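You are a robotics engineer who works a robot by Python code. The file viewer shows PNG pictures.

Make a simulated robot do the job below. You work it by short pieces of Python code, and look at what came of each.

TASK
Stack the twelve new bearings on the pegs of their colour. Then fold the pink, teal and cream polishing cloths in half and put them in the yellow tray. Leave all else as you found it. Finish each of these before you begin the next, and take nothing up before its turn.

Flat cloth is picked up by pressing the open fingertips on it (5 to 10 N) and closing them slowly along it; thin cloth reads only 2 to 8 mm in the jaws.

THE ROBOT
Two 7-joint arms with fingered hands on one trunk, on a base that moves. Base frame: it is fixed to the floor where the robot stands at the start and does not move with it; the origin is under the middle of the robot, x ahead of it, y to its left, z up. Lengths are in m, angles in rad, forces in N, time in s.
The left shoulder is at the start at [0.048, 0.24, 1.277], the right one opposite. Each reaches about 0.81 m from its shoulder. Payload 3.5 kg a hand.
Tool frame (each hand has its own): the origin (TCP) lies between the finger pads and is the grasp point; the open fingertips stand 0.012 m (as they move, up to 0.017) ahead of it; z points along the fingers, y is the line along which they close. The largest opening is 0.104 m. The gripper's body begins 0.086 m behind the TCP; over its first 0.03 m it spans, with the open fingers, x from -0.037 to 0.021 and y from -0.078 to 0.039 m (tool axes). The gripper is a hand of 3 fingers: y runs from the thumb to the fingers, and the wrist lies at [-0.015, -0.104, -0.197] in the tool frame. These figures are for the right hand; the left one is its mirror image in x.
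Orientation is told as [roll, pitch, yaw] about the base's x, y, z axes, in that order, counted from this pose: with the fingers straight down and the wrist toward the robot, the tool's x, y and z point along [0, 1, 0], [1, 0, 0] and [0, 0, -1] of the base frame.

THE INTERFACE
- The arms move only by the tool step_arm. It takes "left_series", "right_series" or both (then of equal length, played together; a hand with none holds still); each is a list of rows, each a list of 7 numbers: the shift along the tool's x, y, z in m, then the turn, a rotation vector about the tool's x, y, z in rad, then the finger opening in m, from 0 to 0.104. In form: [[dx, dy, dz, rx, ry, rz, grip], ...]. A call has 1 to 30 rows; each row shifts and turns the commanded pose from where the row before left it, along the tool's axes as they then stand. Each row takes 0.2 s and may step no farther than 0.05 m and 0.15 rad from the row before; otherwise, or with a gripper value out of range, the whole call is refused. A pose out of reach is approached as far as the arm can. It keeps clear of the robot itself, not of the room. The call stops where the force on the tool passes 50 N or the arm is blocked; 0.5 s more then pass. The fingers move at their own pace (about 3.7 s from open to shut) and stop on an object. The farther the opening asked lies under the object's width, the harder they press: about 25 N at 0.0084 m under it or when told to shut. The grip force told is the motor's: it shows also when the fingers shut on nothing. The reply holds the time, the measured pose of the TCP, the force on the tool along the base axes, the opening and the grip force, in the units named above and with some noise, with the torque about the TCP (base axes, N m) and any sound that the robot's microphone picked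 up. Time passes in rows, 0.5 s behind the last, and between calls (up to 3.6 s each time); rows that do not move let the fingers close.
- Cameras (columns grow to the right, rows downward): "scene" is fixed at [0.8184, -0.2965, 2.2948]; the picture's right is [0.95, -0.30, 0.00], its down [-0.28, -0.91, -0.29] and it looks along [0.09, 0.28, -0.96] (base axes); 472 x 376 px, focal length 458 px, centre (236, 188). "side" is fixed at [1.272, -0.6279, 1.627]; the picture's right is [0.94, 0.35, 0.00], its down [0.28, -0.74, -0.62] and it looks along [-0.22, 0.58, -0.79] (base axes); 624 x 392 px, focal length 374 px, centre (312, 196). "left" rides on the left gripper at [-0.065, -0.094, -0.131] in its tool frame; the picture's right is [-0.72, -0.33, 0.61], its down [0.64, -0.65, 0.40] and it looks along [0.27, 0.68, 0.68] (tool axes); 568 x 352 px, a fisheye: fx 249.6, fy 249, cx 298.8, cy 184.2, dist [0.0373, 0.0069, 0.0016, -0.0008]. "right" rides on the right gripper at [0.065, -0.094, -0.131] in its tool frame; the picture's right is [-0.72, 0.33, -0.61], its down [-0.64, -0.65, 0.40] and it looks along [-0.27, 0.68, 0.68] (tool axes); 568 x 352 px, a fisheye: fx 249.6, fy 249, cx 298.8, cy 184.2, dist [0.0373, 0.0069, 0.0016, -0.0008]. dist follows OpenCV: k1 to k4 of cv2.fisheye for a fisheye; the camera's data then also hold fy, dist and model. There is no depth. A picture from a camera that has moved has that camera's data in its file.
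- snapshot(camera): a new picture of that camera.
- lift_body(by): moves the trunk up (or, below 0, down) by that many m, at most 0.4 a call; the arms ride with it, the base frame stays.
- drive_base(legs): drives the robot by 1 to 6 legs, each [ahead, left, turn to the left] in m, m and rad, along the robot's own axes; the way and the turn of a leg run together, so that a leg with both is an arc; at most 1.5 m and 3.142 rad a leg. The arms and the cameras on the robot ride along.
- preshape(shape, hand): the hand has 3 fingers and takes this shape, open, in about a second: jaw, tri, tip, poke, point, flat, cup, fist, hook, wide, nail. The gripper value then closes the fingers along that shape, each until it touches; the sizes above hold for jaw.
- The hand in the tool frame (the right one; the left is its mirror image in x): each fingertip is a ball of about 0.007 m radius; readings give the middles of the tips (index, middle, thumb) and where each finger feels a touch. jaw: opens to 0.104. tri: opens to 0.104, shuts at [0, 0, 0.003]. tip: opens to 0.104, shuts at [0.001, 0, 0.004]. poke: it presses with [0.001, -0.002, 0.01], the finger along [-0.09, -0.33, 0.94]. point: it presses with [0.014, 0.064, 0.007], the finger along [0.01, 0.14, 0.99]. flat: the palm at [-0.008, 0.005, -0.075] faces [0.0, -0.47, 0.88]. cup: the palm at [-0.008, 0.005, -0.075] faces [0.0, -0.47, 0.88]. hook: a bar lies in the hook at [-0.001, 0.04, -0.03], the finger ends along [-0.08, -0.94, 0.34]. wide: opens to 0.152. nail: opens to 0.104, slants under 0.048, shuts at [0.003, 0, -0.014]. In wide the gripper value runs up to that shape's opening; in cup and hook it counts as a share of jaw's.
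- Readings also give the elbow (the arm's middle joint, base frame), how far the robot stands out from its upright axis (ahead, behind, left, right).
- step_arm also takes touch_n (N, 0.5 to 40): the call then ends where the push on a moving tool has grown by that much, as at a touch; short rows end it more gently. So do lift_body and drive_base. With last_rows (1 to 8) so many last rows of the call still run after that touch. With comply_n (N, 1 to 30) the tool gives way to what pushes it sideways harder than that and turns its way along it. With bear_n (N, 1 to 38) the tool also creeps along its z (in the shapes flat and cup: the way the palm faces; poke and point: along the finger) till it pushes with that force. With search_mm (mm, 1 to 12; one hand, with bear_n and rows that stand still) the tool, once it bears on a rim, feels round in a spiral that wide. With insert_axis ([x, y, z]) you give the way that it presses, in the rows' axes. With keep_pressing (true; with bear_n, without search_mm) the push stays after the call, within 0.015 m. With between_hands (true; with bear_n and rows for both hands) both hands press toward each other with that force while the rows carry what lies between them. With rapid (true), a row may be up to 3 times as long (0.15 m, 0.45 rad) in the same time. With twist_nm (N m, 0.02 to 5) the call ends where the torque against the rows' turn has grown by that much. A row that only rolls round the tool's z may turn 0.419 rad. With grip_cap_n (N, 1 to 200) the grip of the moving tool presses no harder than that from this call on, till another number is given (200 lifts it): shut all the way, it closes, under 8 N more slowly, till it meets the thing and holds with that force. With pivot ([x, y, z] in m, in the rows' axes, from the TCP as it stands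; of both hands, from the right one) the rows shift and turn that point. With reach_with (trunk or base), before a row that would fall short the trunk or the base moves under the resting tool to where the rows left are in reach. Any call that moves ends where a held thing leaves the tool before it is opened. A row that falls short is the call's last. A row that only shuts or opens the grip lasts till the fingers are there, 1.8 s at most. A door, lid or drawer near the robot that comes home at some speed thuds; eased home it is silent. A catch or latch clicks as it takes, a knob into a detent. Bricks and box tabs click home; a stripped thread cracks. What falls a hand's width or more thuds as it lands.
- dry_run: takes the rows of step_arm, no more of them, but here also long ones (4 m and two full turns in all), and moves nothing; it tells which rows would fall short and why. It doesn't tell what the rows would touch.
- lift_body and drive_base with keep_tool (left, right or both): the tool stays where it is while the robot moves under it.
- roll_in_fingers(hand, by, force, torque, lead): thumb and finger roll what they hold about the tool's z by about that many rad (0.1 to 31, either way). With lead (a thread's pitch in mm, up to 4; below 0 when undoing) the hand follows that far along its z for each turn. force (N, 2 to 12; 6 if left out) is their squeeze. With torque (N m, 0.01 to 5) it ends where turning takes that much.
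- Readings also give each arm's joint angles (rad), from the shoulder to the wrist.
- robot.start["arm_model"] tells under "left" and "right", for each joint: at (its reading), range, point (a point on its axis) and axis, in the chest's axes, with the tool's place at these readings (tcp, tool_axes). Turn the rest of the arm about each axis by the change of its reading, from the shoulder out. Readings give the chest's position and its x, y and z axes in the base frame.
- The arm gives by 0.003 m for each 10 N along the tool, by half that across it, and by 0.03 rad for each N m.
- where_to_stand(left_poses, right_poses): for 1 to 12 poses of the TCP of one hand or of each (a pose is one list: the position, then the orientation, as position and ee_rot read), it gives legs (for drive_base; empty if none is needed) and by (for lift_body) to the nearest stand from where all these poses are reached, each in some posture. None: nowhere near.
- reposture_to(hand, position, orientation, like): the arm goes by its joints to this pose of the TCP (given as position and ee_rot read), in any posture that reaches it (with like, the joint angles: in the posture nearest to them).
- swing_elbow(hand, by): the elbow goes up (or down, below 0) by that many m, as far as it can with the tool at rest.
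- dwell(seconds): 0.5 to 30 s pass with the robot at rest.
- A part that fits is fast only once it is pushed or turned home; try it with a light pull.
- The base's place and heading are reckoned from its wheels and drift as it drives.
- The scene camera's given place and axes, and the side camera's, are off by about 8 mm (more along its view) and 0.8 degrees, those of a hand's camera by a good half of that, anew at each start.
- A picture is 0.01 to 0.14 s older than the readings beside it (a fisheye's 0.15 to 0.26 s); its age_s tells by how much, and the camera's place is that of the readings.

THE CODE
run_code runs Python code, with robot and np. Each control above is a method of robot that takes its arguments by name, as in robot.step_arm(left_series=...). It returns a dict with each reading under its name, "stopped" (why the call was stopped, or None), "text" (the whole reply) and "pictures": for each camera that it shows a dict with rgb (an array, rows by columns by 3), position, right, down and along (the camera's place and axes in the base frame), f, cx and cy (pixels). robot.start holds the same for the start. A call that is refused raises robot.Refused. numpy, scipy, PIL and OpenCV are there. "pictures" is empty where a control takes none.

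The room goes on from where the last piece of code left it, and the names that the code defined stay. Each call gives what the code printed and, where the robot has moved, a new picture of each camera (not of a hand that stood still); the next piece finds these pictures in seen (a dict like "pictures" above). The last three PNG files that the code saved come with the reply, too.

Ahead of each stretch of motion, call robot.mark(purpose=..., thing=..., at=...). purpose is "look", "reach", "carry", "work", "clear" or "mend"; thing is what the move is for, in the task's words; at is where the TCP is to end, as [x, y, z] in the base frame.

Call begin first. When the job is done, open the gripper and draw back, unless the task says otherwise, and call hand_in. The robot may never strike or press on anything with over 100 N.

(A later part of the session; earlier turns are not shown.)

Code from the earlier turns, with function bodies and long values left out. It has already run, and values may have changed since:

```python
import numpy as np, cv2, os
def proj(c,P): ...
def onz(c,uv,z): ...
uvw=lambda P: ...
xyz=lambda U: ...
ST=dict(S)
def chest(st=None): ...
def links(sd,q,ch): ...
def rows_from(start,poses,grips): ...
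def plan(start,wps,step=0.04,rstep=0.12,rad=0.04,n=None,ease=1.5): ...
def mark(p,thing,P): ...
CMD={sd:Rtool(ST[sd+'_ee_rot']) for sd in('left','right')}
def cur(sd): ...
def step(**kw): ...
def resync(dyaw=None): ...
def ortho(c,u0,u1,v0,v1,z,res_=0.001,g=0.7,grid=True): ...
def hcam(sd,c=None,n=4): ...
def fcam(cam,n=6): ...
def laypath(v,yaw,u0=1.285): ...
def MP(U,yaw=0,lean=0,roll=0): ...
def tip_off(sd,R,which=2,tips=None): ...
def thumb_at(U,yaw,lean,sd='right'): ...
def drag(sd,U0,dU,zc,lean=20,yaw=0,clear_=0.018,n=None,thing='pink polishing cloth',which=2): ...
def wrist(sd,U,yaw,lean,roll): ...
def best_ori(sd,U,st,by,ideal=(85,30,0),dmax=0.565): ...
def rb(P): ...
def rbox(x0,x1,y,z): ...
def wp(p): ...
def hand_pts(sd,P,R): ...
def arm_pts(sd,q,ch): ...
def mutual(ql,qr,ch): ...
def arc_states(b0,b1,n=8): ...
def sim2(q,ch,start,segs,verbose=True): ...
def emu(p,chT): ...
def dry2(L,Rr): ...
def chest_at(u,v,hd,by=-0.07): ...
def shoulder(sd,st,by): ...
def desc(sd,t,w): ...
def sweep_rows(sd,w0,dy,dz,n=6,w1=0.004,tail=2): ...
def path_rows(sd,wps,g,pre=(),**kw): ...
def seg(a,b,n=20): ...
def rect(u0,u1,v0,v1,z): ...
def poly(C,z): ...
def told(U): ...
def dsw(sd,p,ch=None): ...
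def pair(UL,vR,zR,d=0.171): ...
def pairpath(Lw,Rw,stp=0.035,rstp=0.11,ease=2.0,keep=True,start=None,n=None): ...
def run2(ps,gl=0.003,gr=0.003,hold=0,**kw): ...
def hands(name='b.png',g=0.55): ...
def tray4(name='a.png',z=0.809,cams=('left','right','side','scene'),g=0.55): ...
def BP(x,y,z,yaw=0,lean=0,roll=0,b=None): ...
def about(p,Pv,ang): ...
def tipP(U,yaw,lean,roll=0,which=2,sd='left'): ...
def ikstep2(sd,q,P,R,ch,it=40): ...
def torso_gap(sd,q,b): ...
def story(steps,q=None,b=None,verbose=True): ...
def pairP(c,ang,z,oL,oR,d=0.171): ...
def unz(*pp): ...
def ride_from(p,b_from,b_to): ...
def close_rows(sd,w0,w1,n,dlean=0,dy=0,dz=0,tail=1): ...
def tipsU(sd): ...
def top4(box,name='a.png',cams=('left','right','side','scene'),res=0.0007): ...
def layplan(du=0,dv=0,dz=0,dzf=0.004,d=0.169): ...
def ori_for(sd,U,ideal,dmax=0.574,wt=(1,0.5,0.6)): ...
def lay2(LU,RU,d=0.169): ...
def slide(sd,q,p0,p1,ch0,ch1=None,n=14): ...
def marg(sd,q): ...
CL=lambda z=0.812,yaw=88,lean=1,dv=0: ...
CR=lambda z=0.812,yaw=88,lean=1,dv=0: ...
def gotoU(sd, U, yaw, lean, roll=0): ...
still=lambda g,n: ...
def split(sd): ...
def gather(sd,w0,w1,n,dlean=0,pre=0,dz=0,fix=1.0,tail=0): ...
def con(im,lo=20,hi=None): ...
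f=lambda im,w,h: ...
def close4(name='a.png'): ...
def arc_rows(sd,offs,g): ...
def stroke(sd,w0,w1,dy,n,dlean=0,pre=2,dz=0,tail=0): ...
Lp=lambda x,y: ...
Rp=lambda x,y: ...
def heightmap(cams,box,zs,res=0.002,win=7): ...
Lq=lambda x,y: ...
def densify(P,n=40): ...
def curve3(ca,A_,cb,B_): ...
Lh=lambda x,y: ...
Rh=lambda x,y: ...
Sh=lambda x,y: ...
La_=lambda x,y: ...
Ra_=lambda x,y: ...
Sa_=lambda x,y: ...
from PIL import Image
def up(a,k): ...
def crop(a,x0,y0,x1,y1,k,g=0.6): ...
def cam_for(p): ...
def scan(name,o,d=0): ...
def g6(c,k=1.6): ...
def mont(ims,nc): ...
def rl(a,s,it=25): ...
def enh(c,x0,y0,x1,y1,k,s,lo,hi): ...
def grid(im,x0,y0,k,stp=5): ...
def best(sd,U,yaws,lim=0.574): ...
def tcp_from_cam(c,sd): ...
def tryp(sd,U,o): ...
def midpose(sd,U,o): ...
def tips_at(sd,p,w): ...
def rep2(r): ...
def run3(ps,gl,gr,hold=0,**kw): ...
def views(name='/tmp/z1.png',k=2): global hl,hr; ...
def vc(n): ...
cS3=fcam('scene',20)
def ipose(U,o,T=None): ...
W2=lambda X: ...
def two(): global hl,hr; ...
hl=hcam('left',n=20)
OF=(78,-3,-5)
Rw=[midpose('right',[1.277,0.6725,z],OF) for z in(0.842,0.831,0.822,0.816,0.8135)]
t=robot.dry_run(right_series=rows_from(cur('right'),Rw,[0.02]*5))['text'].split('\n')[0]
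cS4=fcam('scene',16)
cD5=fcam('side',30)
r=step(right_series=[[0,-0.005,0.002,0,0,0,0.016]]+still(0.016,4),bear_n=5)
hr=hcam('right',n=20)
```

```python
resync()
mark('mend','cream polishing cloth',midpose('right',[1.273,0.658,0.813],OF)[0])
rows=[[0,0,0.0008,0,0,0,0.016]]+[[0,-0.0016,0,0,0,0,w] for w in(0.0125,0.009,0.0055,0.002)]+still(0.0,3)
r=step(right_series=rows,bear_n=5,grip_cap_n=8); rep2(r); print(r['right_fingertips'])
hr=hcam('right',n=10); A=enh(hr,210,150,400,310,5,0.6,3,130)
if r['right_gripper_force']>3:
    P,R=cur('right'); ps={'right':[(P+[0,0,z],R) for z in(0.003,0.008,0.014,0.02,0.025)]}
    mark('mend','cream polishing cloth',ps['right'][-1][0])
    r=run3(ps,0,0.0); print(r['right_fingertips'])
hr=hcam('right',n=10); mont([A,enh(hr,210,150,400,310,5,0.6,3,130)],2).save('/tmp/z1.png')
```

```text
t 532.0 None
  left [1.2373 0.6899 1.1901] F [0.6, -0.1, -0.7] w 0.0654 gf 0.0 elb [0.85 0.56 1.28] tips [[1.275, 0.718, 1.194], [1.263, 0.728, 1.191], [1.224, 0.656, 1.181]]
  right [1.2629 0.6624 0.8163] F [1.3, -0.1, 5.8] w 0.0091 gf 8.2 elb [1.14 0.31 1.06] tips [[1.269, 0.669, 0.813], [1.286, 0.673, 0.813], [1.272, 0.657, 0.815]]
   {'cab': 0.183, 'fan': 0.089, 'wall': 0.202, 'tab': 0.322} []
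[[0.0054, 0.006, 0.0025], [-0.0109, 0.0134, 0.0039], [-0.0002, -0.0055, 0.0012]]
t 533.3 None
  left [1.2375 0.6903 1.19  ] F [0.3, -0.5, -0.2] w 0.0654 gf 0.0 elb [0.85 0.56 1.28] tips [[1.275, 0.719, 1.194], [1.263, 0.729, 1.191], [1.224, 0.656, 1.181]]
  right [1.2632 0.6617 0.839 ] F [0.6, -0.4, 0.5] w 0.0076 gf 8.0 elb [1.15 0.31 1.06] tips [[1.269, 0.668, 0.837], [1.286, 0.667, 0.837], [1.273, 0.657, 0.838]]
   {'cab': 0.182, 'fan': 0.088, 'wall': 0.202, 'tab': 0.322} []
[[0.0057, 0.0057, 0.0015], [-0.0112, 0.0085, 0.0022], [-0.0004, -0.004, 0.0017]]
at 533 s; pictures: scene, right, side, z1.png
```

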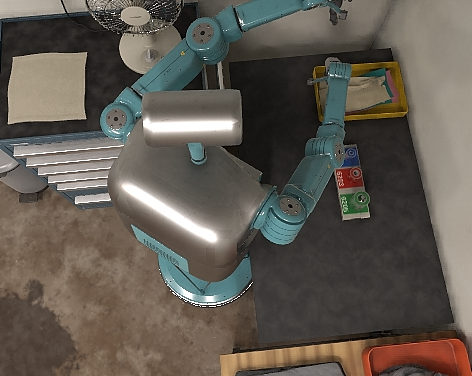

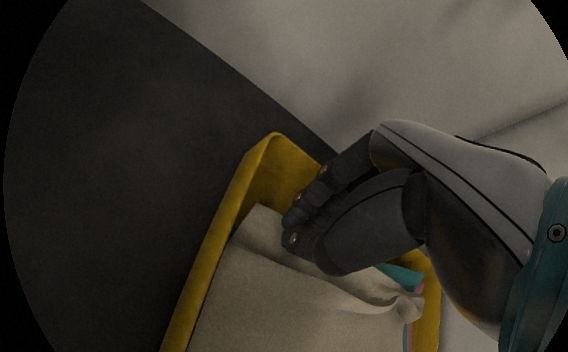

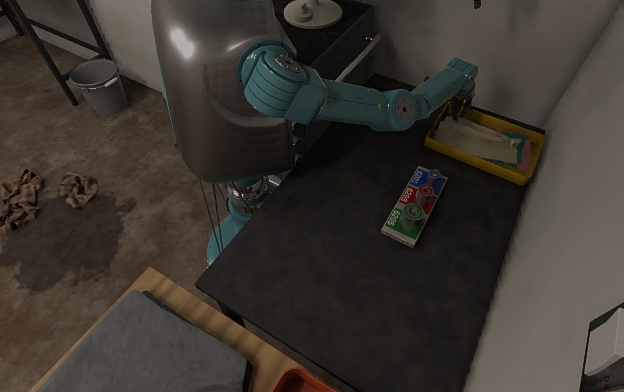

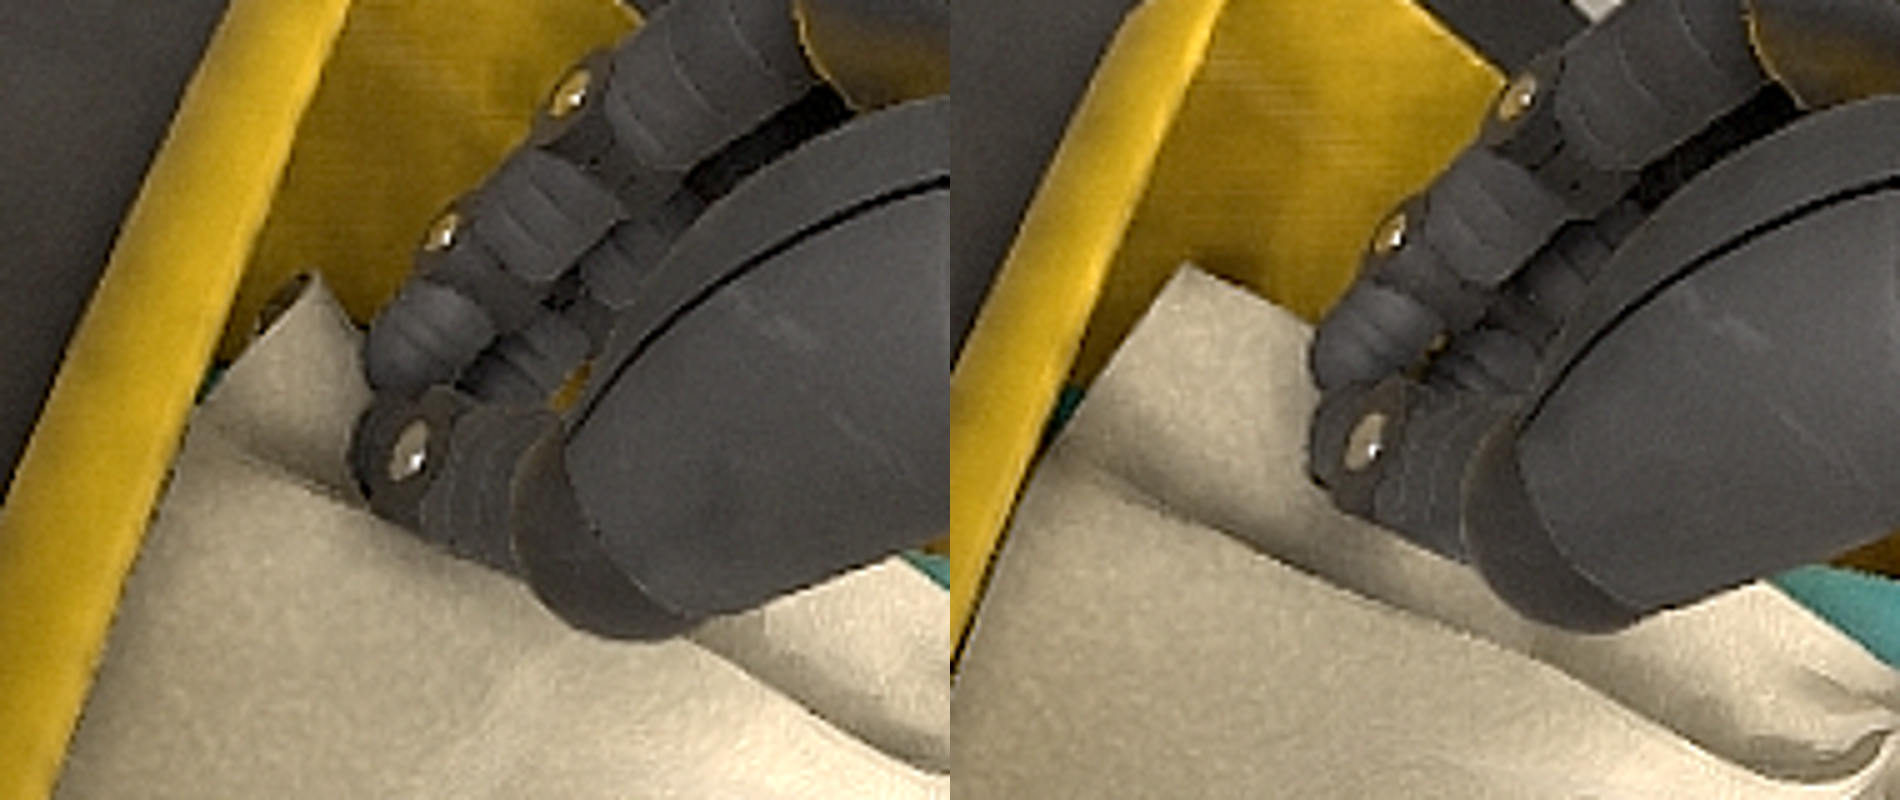

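```python
import linecache
views('/tmp/z1.png',2)
sc=fcam('side',10); ss=fcam('scene',10)
p=proj(sc,xyz(np.array([1.3,0.62,0.82]))); q=proj(ss,xyz(np.array([1.3,0.62,0.82])))
print(p,q)
a=enh(sc,int(p[0])-50,int(p[1])-45,int(p[0])+70,int(p[1])+35,8,0.8,0,255)
b=enh(ss,int(q[0])-45,int(q[1])-45,int(q[0])+65,int(q[1])+35,8,0.8,0,255)
mont([a,b],1).save('/tmp/z2.png')
print({k:ST[k] for k in ST if 'right' in k})
```

```text
[458.274  131.4575] [336.8115  93.2103]
{'right_position': [1.3638, 0.4168, 0.839], 'right_ee_rot': [-0.087, 0.056, 1.175], 'right_force': [0.6, -0.4, 0.5], 'right_wrist_torque': [0.02, 0.07, 0.04], 'right_grip_width': 0.0076, 'right_gripper_force': 8.0, 'right_shape': 'jaw', 'right_fingertips': [[0.0057, 0.0057, 0.0015], [-0.0112, 0.0085, 0.0022], [-0.0004, -0.004, 0.0017]], 'right_joint angles': [1.147, 0.054, -0.719, 0.707, 0.574, -0.984, -0.072], 'right_elbow': [1.189, 0.088, 1.064], "right joints allow a turn about the tool's z of": [0.873, -0.175], 'right_mean force': [1.34, 0.03, 5.58], 'stopped in row 3 (right hand)': 'the held thing left the tool; the commanded pose is now the measured one', 'stopped in row 5 (right hand)': 'the held thing left the tool; the commanded pose is now the measured one', 'right_touch': [None, [-0.0087, 0.0507, -0.0215], None]}
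at 533 s; pictures: z1.png, z2.png
```

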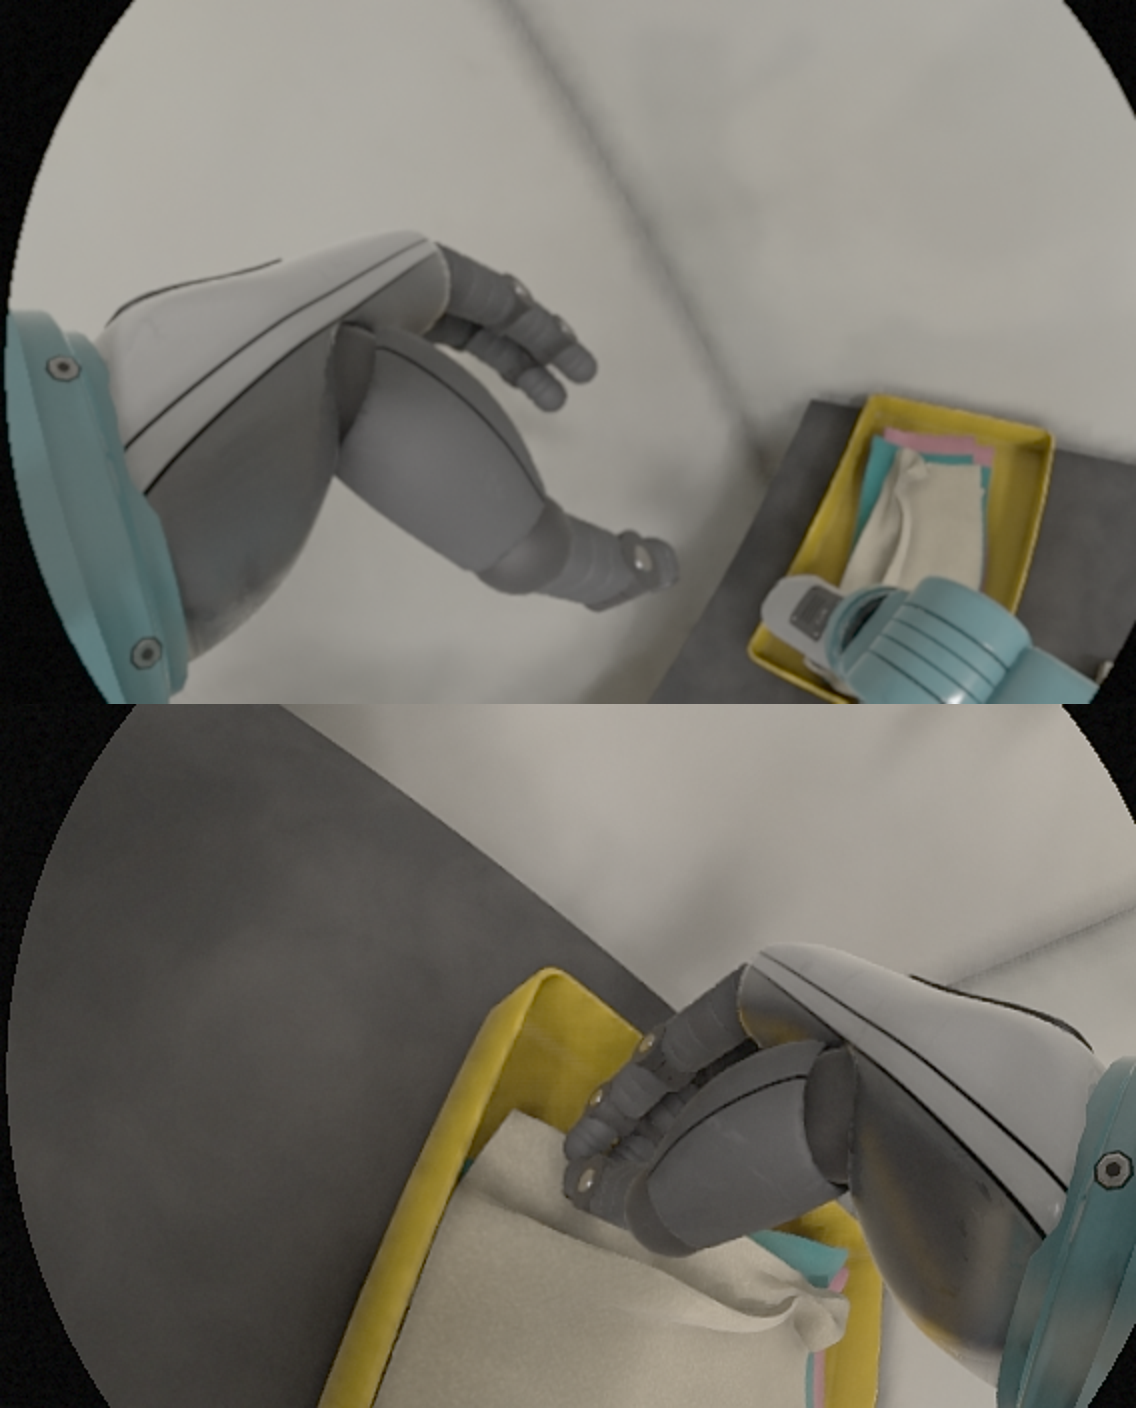

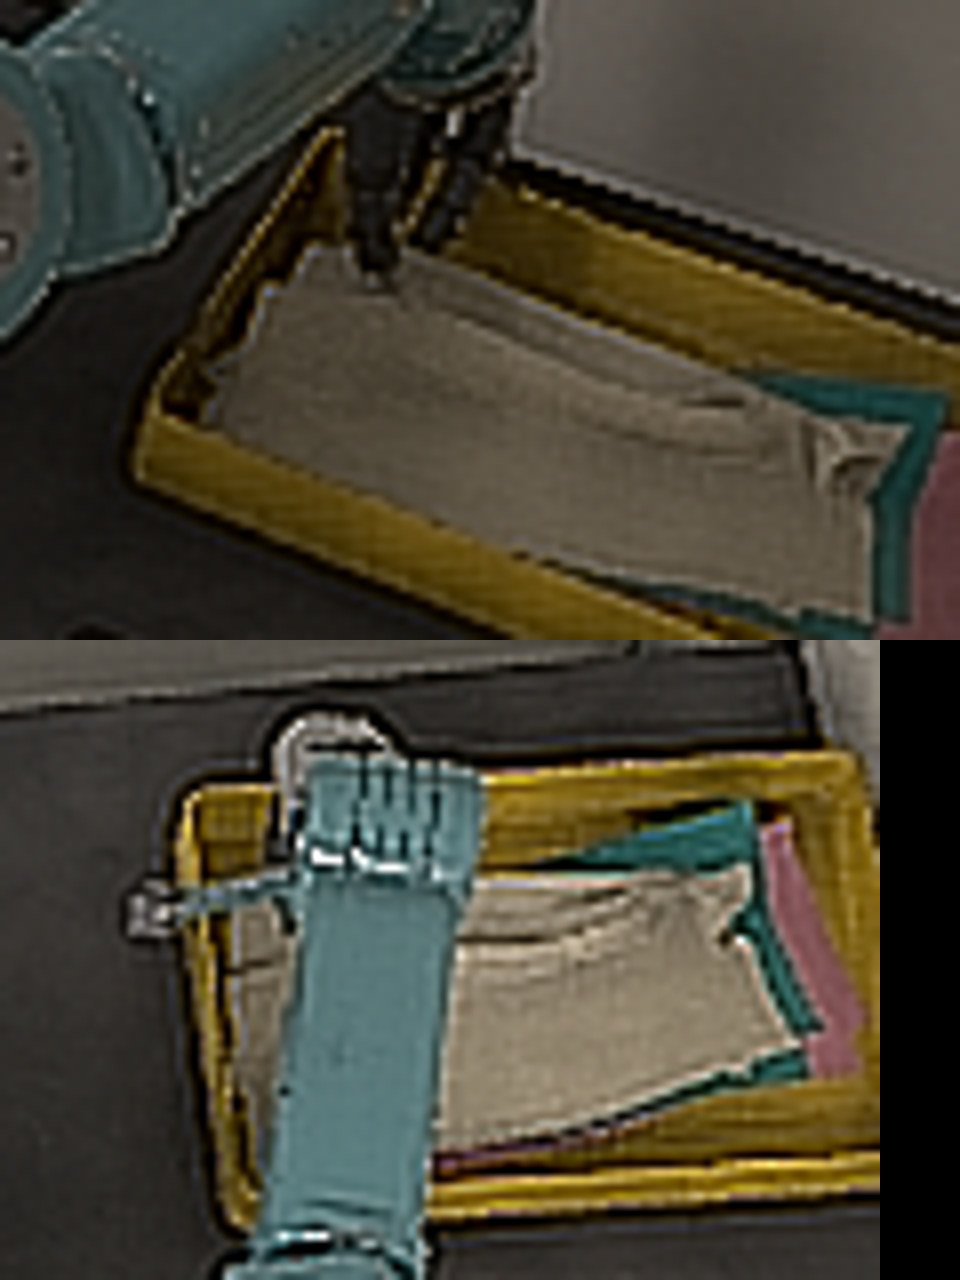

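```python
ks=sorted([k for k in linecache.cache if k.startswith('code')],key=lambda k:int(k[4:]))
print(ks[-5:])
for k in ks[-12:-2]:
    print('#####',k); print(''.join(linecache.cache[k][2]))
a=enh(hr,225,170,400,300,7,0.8,0,200); a.save('/tmp/z1.png')
```

```text
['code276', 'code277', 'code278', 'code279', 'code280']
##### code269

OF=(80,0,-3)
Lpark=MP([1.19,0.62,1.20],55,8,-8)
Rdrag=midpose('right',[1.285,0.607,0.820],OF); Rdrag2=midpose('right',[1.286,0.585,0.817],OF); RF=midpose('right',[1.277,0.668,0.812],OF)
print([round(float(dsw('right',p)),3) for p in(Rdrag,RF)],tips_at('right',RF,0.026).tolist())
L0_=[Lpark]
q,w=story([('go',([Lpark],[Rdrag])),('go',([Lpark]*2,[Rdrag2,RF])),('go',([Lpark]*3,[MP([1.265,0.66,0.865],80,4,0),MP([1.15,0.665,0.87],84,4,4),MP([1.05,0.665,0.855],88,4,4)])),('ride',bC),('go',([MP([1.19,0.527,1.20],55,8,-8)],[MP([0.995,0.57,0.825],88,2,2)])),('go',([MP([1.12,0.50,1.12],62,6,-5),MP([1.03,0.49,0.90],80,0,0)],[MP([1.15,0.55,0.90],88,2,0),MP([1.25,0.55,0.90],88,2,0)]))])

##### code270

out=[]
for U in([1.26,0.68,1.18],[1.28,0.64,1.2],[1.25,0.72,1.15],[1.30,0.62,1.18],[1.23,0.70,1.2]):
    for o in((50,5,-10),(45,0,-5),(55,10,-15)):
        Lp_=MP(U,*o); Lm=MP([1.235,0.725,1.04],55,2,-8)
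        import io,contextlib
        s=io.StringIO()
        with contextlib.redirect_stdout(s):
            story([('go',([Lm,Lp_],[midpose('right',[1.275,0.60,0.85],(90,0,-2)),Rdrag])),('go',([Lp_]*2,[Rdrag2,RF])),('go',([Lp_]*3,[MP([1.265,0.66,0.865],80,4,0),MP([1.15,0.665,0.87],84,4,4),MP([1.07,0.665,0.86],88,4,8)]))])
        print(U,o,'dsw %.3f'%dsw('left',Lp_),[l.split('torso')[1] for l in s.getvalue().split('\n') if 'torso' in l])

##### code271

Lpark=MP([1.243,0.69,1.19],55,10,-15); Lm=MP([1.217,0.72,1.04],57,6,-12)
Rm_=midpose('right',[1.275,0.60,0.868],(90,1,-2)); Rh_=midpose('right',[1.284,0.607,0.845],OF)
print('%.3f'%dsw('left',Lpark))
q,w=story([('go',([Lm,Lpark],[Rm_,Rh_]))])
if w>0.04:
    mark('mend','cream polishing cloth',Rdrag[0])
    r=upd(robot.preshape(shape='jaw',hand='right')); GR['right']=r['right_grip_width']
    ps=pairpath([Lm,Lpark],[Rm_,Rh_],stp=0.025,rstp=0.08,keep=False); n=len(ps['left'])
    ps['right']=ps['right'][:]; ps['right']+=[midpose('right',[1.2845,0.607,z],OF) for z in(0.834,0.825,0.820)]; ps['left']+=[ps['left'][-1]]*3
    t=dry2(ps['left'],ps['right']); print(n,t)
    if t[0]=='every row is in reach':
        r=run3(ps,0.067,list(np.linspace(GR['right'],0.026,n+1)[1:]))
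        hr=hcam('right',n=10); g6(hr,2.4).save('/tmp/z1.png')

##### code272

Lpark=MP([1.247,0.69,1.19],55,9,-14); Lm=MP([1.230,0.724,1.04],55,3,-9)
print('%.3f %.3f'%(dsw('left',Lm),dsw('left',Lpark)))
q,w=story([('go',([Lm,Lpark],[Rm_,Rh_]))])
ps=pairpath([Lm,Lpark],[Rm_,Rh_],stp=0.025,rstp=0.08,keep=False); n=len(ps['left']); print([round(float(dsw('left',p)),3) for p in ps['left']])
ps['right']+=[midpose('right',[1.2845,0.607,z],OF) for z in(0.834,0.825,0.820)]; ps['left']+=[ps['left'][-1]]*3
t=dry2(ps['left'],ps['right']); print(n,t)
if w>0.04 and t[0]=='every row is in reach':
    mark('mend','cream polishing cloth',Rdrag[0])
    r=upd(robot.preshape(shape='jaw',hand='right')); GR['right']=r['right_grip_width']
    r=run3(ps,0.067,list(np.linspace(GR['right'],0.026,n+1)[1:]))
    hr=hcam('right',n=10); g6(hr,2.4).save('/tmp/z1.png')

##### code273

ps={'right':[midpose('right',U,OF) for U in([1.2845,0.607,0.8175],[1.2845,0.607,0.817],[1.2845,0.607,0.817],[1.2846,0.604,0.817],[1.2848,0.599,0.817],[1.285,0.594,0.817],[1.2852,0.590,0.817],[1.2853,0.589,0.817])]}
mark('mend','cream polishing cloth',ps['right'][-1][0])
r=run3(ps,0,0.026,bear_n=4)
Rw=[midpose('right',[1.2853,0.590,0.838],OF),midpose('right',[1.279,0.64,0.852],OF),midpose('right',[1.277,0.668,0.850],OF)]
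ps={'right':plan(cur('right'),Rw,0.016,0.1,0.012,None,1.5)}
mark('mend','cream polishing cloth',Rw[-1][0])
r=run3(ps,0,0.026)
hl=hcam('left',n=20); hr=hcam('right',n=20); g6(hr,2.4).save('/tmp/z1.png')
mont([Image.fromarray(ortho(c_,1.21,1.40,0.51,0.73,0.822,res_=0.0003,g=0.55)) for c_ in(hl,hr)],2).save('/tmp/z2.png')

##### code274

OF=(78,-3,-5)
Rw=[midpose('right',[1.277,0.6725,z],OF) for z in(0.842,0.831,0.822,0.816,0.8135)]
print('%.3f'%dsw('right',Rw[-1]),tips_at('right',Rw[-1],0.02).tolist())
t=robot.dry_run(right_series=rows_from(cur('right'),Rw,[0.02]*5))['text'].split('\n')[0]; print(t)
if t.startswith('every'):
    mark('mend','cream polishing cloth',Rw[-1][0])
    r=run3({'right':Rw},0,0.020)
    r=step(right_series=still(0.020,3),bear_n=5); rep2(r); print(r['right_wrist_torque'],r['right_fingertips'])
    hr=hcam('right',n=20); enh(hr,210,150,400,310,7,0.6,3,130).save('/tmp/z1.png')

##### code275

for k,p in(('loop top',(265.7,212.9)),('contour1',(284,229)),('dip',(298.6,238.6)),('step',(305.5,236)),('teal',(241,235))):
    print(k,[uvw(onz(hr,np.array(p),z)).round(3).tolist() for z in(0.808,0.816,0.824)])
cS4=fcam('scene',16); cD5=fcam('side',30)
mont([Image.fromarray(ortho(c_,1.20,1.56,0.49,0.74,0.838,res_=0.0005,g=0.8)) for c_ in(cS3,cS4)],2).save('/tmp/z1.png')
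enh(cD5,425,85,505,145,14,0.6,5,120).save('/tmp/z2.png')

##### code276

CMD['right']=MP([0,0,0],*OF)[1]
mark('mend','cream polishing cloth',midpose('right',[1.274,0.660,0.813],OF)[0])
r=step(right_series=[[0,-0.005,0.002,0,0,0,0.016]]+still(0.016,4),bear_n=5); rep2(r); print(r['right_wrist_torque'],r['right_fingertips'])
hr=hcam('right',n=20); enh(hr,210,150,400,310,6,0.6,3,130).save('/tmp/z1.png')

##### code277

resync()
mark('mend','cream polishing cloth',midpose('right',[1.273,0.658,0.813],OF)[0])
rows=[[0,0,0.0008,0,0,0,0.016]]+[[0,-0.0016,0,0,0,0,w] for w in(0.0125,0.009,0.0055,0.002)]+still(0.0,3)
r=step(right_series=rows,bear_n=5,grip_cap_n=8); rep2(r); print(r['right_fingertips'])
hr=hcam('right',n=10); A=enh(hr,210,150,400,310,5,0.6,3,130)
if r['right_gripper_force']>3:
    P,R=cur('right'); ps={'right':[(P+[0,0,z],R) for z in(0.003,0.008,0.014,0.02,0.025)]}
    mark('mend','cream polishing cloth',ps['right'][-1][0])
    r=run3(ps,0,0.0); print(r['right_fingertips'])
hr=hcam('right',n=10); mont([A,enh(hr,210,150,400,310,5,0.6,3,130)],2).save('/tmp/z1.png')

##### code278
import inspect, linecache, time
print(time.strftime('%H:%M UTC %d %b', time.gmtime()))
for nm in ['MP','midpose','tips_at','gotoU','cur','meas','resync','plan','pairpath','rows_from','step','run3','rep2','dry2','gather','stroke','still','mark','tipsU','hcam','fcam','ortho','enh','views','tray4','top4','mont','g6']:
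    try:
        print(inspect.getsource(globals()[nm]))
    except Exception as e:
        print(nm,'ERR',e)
at 533 s; pictures: z1.png
```

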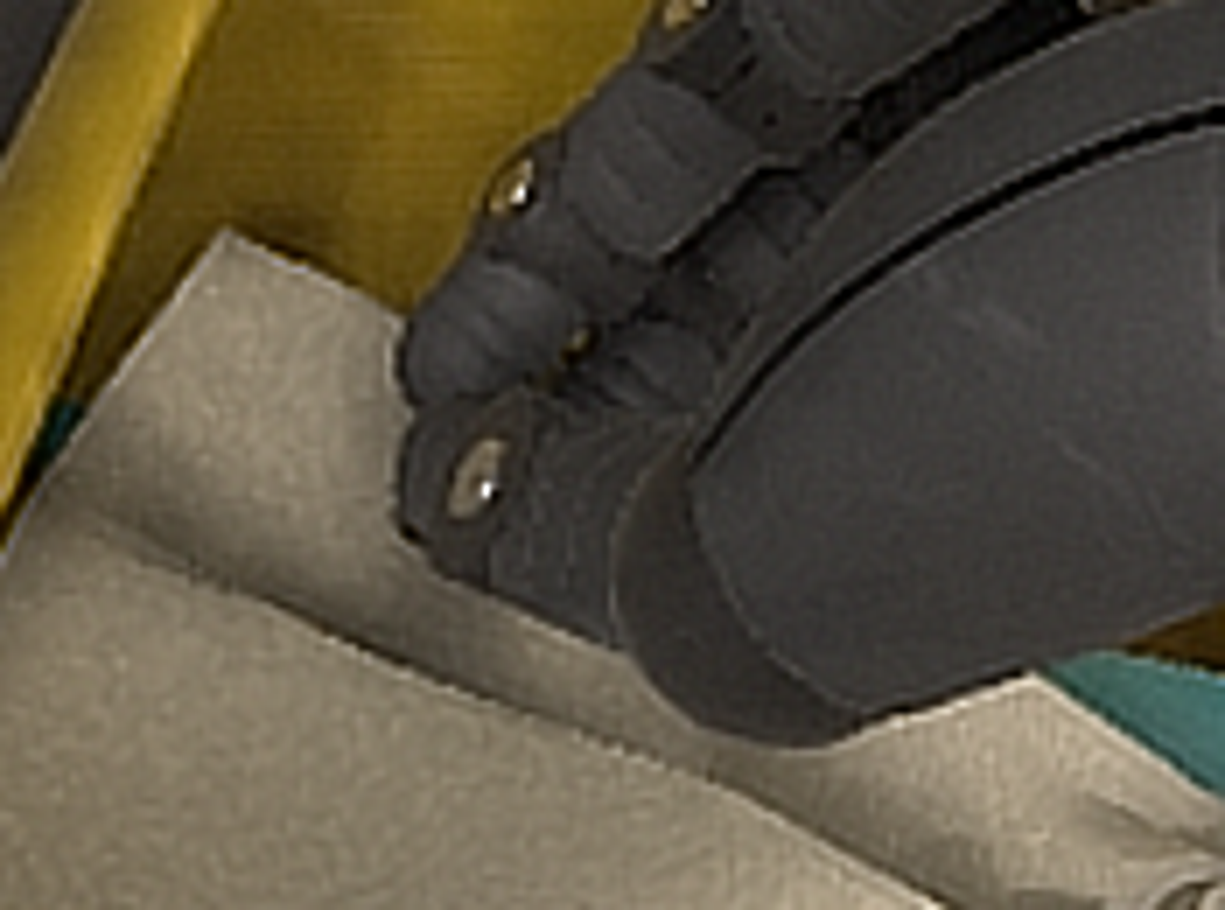

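```python
print({k:ST[k] for k in ST if 'right' not in k and 'left' not in k and k not in('text','pictures')})
A.save('/tmp/z1.png')
```

```text
{'stopped': None, 'clock': 533.3, 'robot x, y, heading': [0.7805, 0.0485, 0.725], 'stands out': [0.75, 0.24, 0.3, 0.31], 'chest position': [0.8155, 0.0754, 1.206], 'chest axes': [[0.7432, 0.6569, -0.1273], [-0.6623, 0.7493, 0.0], [0.0954, 0.0843, 0.9919]], 'arm_model': {'left': {'at': [0.01955, 0.49812, 0.04555, 2.31972, 0.40509, -1.56608, 0.30089], 'range': [[-1.15192, 2.96706], [-0.40143, 2.56563], [-2.56563, 2.56563], [0.03491, 2.51327], [-2.86234, 2.86234], [-2.00713, 2.00713], [-3.00197, 3.00197]], 'point': [[0.02, 0.1735, 0.0], [0.02, 0.2405, 0.0], [0.0215, 0.2837, -0.0795], [0.0538, 0.3857, -0.2637], [0.1378, 0.3702, -0.2254], [0.2741, 0.3142, -0.1065], [0.3104, 0.3142, -0.1478]], 'axis': [[0.0, -1.0, 0.0], [0.9998, 0.0, 0.0195], [-0.0171, -0.4777, 0.8783], [0.0549, -0.8776, -0.4762], [-0.7196, 0.2959, -0.6282], [-0.2223, -0.9552, -0.1953], [-0.6612, 0.0005, 0.7502]], 'slides': [False, False, False, False, False, False, False], 'tcp': [0.3933, 0.299, -0.2952], 'tool_axes': [[-0.0001, 1.0, -0.0008], [0.9971, 0.0001, 0.0766], [0.0766, -0.0008, -0.9971]]}, 'right': {'at': [1.61338, 0.4194, -2.05076, 1.75563, -2.437, 1.08071, -1.41127], 'range': [[-1.15192, 2.96706], [-0.40143, 2.56563], [-2.56563, 2.56563], [0.03491, 2.51327], [-2.86234, 2.86234], [-2.00713, 2.00713], [-3.00197, 3.00197]], 'point': [[0.02, -0.1735, 0.0], [0.02, -0.2405, 0.0], [0.1026, -0.2774, 0.0035], [0.3061, -0.3401, -0.0011], [0.3523, -0.2697, -0.0421], [0.3914, -0.1048, -0.1264], [0.4278, -0.1048, -0.1677]], 'axis': [[0.0, -1.0, 0.0], [0.0425, 0.0, -0.9991], [0.9125, -0.4073, 0.0388], [0.1502, 0.4218, 0.8942], [0.2064, 0.8711, -0.4456], [-0.7407, -0.1585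, -0.6529], [0.6613, 0.0, -0.7501]], 'slides': [False, False, False, False, False, False, False], 'tcp': [0.5106, -0.0897, -0.3151], 'tool_axes': [[0.0003, 1.0, 0.0002], [0.9971, -0.0003, 0.0767], [0.0767, 0.0002, -0.9971]]}}, 'heard': 'thud'}
at 533 s; pictures: z1.png
```

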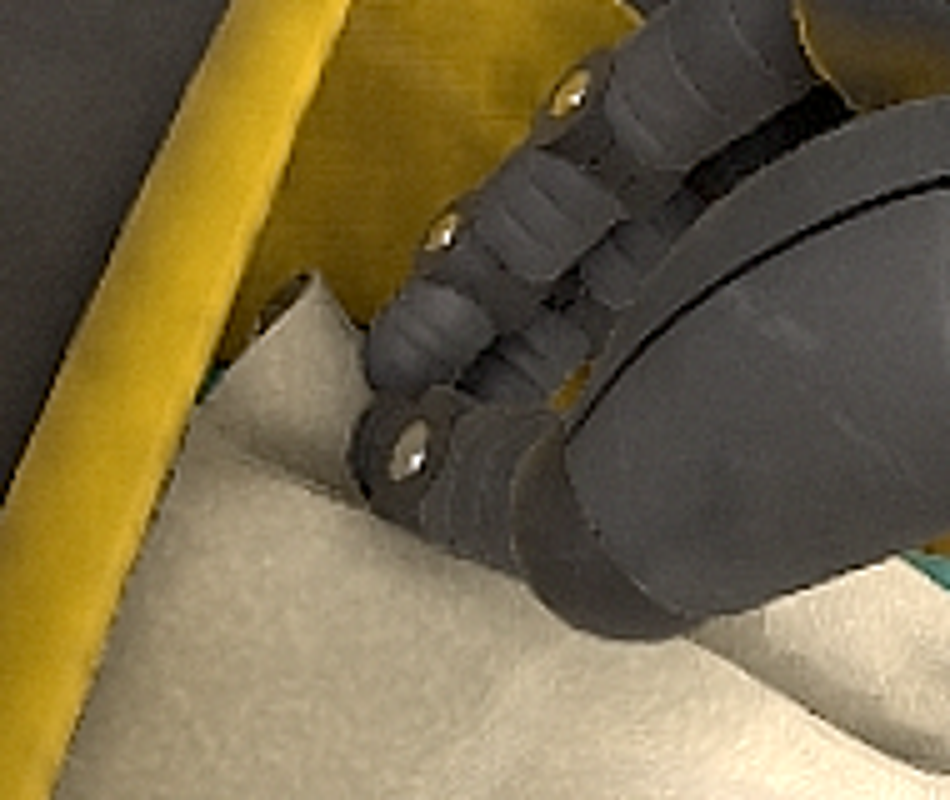

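```python
print('shoulders',[uvw(links(sd,np.array(ST[sd+'_joint angles']),chest())[0]).round(3) for sd in('left','right')])
for yaw in(0,10,20,30,40):
    print(yaw,[[ '%.3f'%dsw('right',midpose('right',[1.29,0.686,0.813],(yaw,le,ro))) for ro in(0,-15,-25,-35)] for le in(0,8)])
cD=fcam('side',30); cS=fcam('scene',16)
ims=[ortho(c_,1.21,1.42,0.58,0.74,0.818,res_=0.00035,g=0.55) for c_ in(hr,cD,hl)]
Image.fromarray(np.concatenate(ims,1)).save('/tmp/z1.png')
enh(cD,425,85,505,145,14,0.6,5,120).save('/tmp/z2.png')
```

```text
shoulders [array([0.61 , 0.388, 1.203]), array([0.99 , 0.093, 1.203])]
0 [['0.638', '0.687', '0.721', '0.754'], ['0.636', '0.685', '0.719', '0.754']]
10 [['0.623', '0.668', '0.700', '0.732'], ['0.616', '0.662', '0.695', '0.728']]
20 [['0.610', '0.650', '0.679', '0.708'], ['0.599', '0.640', '0.671', '0.702']]
30 [['0.599', '0.633', '0.658', '0.684'], ['0.585', '0.620', '0.646', '0.675']]
40 [['0.592', '0.617', '0.638', '0.660'], ['0.575', '0.601', '0.624', '0.648']]
at 533 s; pictures: z1.png, z2.png
```

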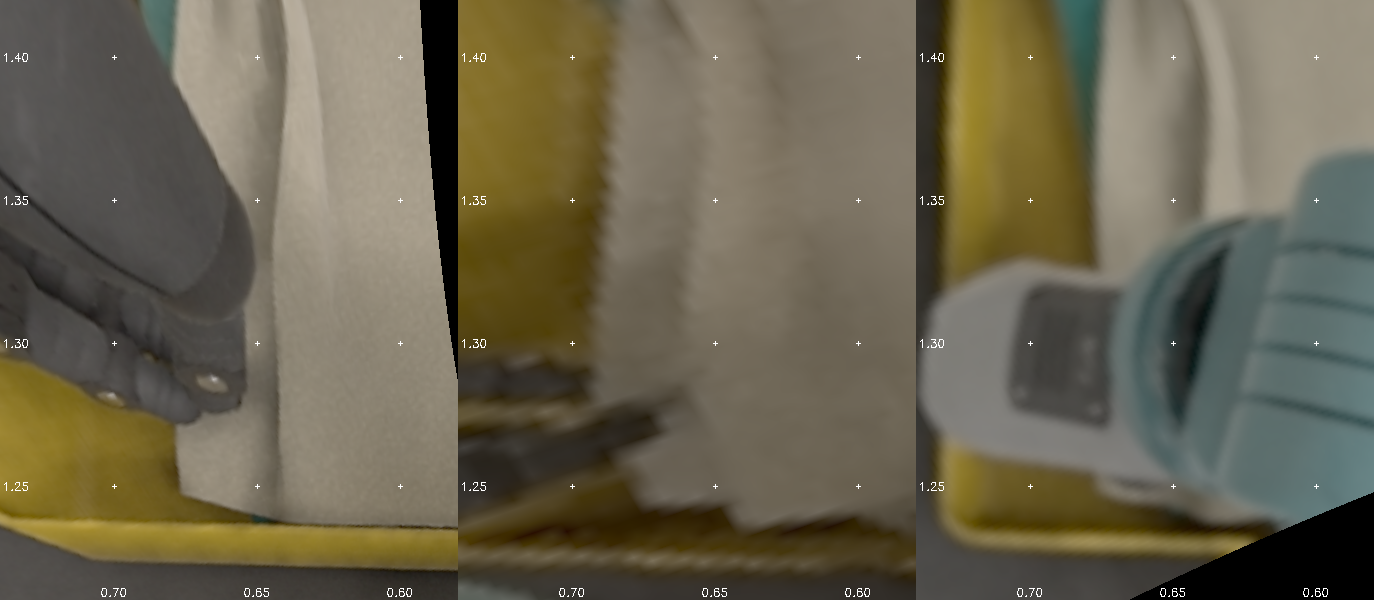

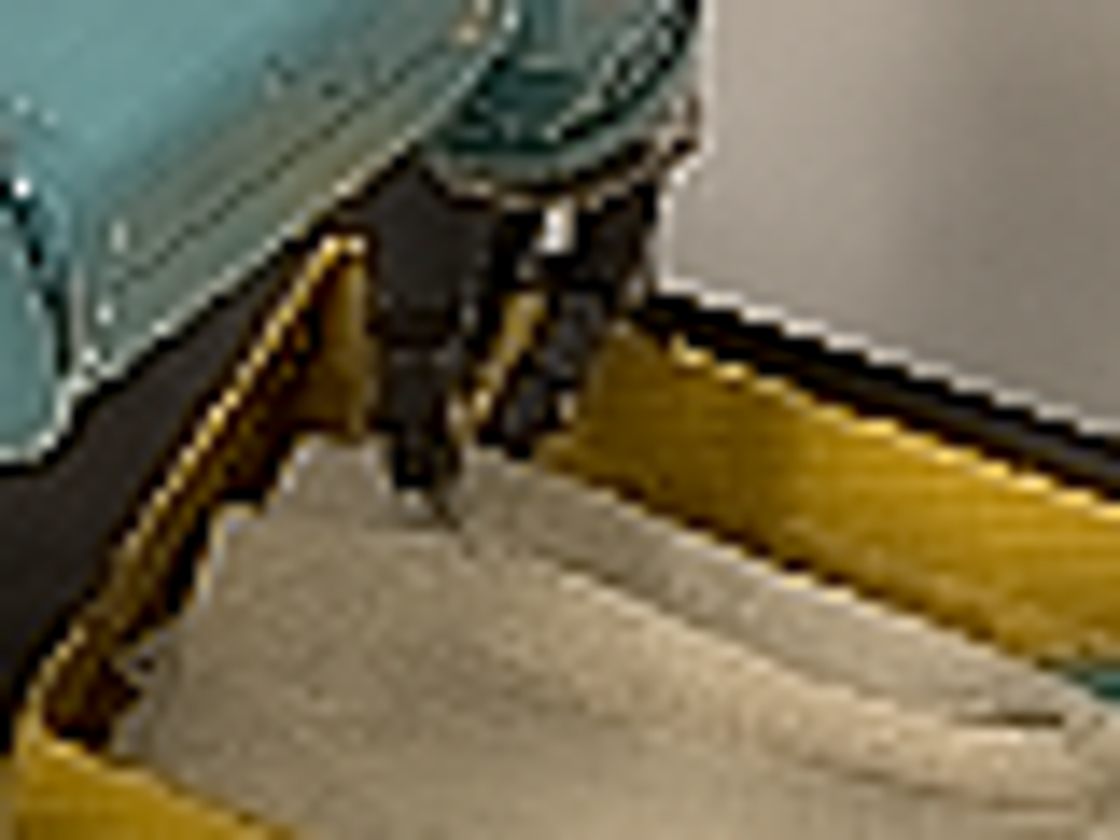

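```python
def thumbpose(sd,U,o,w):
    P,R=MP(U,*o); return P-R@np.array([0,-(w/2+0.007),0.003]),R
OG=(18,12,12); wG=0.040
Rw=[midpose('right',[1.283,0.668,0.853],(50,4,4)),thumbpose('right',[1.268,0.668,0.846],OG,wG)]
ps=plan(cur('right'),Rw,0.02,0.13,0.02,None,1.5); print(len(ps),[round(float(dsw('right',p)),3) for p in ps])
more=[thumbpose('right',U,OG,wG) for U in([1.268,0.668,0.813],[1.268,0.70,0.813])]
print([round(float(dsw('right',p)),3) for p in more],[tips_at('right',p,wG).tolist() for p in more])
print(robot.dry_run(right_series=rows_from(cur('right'),ps+more,[wG]*(len(ps)+2)))['text'])
Lp=cur('left')
q,w=story([('go',([Lp,Lp],Rw)),('go',([Lp,Lp],more))])
```

```text
10 [0.562, 0.556, 0.551, 0.547, 0.544, 0.541, 0.541, 0.543, 0.547, 0.549]
[0.561, 0.589] [[[1.316, 0.69, 0.824], [1.322, 0.674, 0.821], [1.268, 0.668, 0.813]], [[1.316, 0.722, 0.824], [1.322, 0.706, 0.821], [1.268, 0.7, 0.813]]]
right hand would fall short: row 12 (row 12: the arm is stretched; short by 0.007 m and 0.0 rad; the last pose is in reach with the trunk moved by -0.1 m; with reach_with the robot looks for a place from which the rows are in reach)
right fingertips at the last pose, as now bent (base frame): [[1.397, 0.465, 0.822], [1.402, 0.449, 0.82], [1.388, 0.458, 0.82]]
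go cab/fan/wall/mutual/torso [0.184 0.086 0.199 0.144 0.086] err 0.0001 
   L [1.24 0.69 1.19] elb [0.85 0.56 1.28] [ 1.96 -0.2  -1.42  0.57  1.17 -1.14  0.95] 
   R [1.28 0.68 0.85] elb [1.11 0.3  1.03] [ 0.98 -0.03 -0.66  0.89 -0.27 -1.12  1.32]
go cab/fan/wall/mutual/torso [0.184 0.088 0.202 0.18  0.081] err 0.0055 
   L [1.24 0.69 1.19] elb [0.85 0.56 1.28] [ 1.96 -0.2  -1.42  0.57  1.17 -1.14  0.95] 
   R [1.28 0.7  0.82] elb [1.07 0.37 1.11] [ 1.26 -0.28 -0.64  0.07 -0.4  -0.7   1.55]
at 533 s; pictures: scene, side
```

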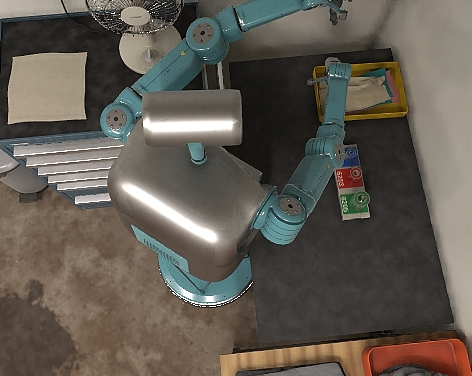

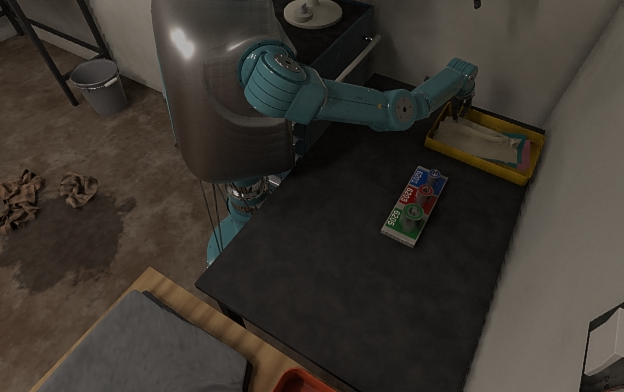

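```python
OG=(8,13,21); wG=0.032
Rw=[midpose('right',[1.280,0.665,0.853],(45,5,8)),thumbpose('right',[1.268,0.668,0.846],OG,wG)]
ps=plan(cur('right'),Rw,0.02,0.13,0.02,None,1.5); print(len(ps))
more=[thumbpose('right',U,OG,wG) for U in([1.268,0.668,0.813],[1.268,0.694,0.812])]
print([round(float(dsw('right',p)),3) for p in more],[tips_at('right',p,wG).tolist() for p in more])
t=robot.dry_run(right_series=rows_from(cur('right'),ps+more,[wG]*(len(ps)+2)))['text'].split('\n')[0]; print(t)
q,w=story([('go',([Lp,Lp],Rw)),('go',([Lp,Lp],more))])
if t.startswith('every') and w>0.04:
    mark('mend','cream polishing cloth',ps[-1][0])
    r=run3({'right':ps},0,list(np.linspace(0.012,wG,len(ps))))
    hr=hcam('right',n=12); g6(hr,2.2).save('/tmp/z1.png')
```

```text
12
[0.552, 0.574] [[[1.311, 0.68, 0.825], [1.315, 0.664, 0.819], [1.268, 0.668, 0.813]], [[1.311, 0.706, 0.824], [1.315, 0.69, 0.818], [1.268, 0.694, 0.812]]]
every row is in reach
go cab/fan/wall/mutual/torso [0.184 0.086 0.199 0.145 0.069] err 0.0002 
   L [1.24 0.69 1.19] elb [0.85 0.56 1.28] [ 1.96 -0.2  -1.42  0.57  1.17 -1.14  0.95] 
   R [1.28 0.67 0.85] elb [1.1  0.29 1.  ] [ 0.89 -0.04 -0.6   0.99 -0.42 -1.13  1.52]
go cab/fan/wall/mutual/torso [0.184 0.088 0.202 0.2   0.066] err 0.0002 
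   L [1.24 0.69 1.19] elb [0.85 0.56 1.28] [ 1.96 -0.2  -1.42  0.57  1.17 -1.14  0.95] 
   R [1.28 0.7  0.82] elb [1.09 0.33 1.04] [ 1.02 -0.16 -0.62  0.56 -0.5  -0.92  1.7 ]
t 536.2 None
  left [1.2375 0.6899 1.1901] F [0.0, -0.5, -0.6] w 0.0654 gf 0.0 elb [0.85 0.56 1.28] tips [[1.275, 0.718, 1.194], [1.263, 0.728, 1.191], [1.224, 0.656, 1.181]]
  right [1.2801 0.6703 0.8547] F [0.7, -1.5, 0.5] w 0.0315 gf 0.0 elb [1.11 0.29 1.01] tips [[1.311, 0.68, 0.859], [1.315, 0.664, 0.853], [1.267, 0.668, 0.847]]
   {'cab': 0.182, 'fan': 0.088, 'wall': 0.202, 'tab': 0.321} []
at 536 s; pictures: scene, right, side, z1.png
```

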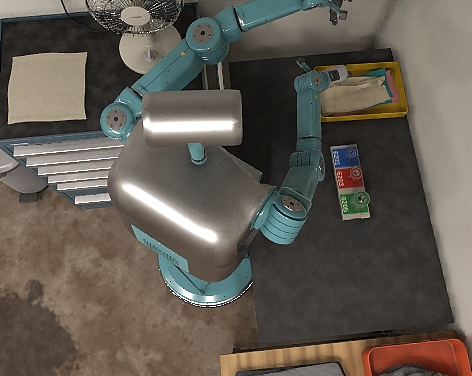

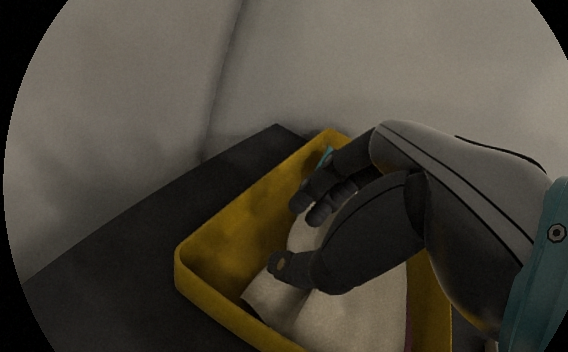

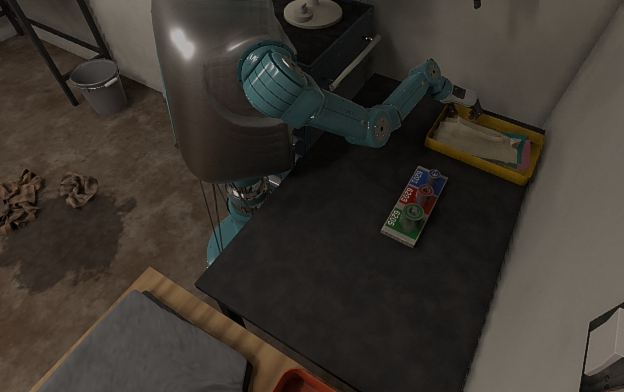

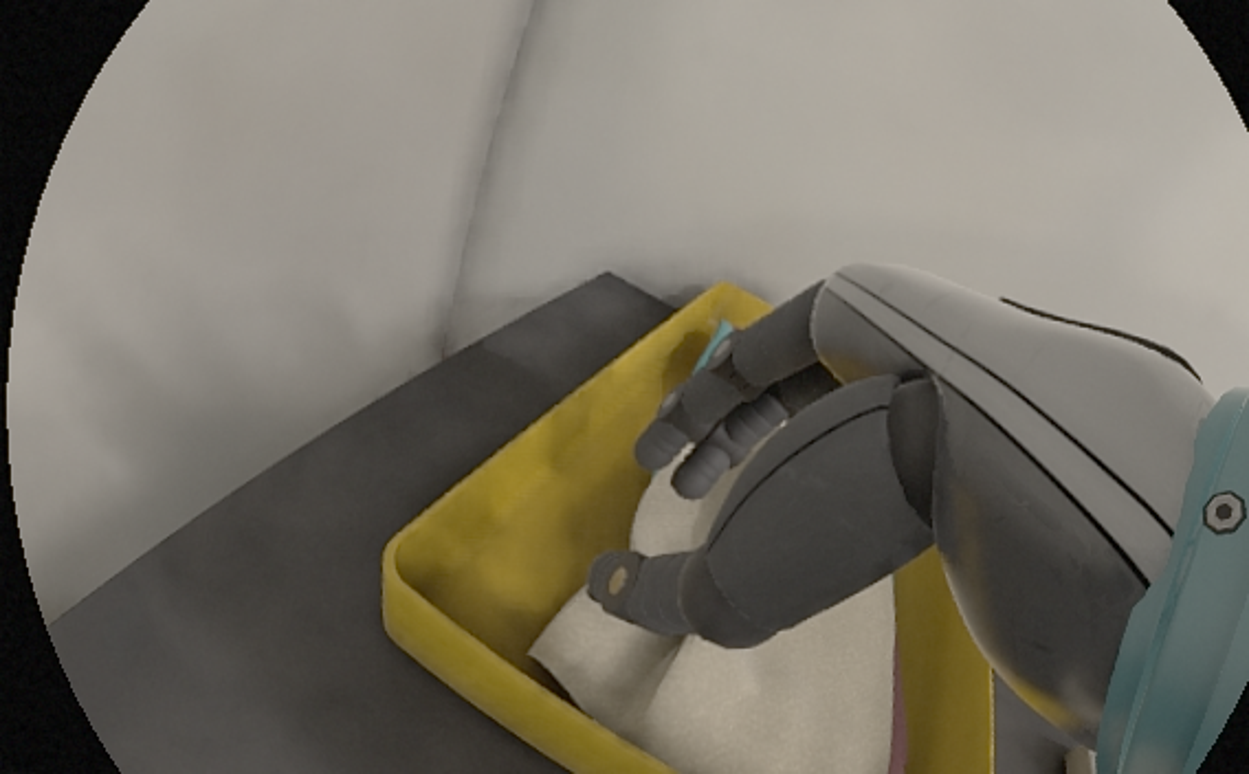

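```python
hr2=hcam('right',n=24); cD=fcam('side',24); cS=fcam('scene',16); hl=hcam('left',n=16)
enh(hr2,215,170,395,340,6,0.6,3,130).save('/tmp/z1.png')
ims=[ortho(c_,1.21,1.42,0.58,0.74,0.820,res_=0.00035,g=0.55) for c_ in(hr2,cS,hl)]
Image.fromarray(np.concatenate(ims,1)).save('/tmp/z2.png')
print(uvw(hr2['position']))
```

```text
[1.1689 0.6662 0.9725]
at 536 s; pictures: z1.png, z2.png
```

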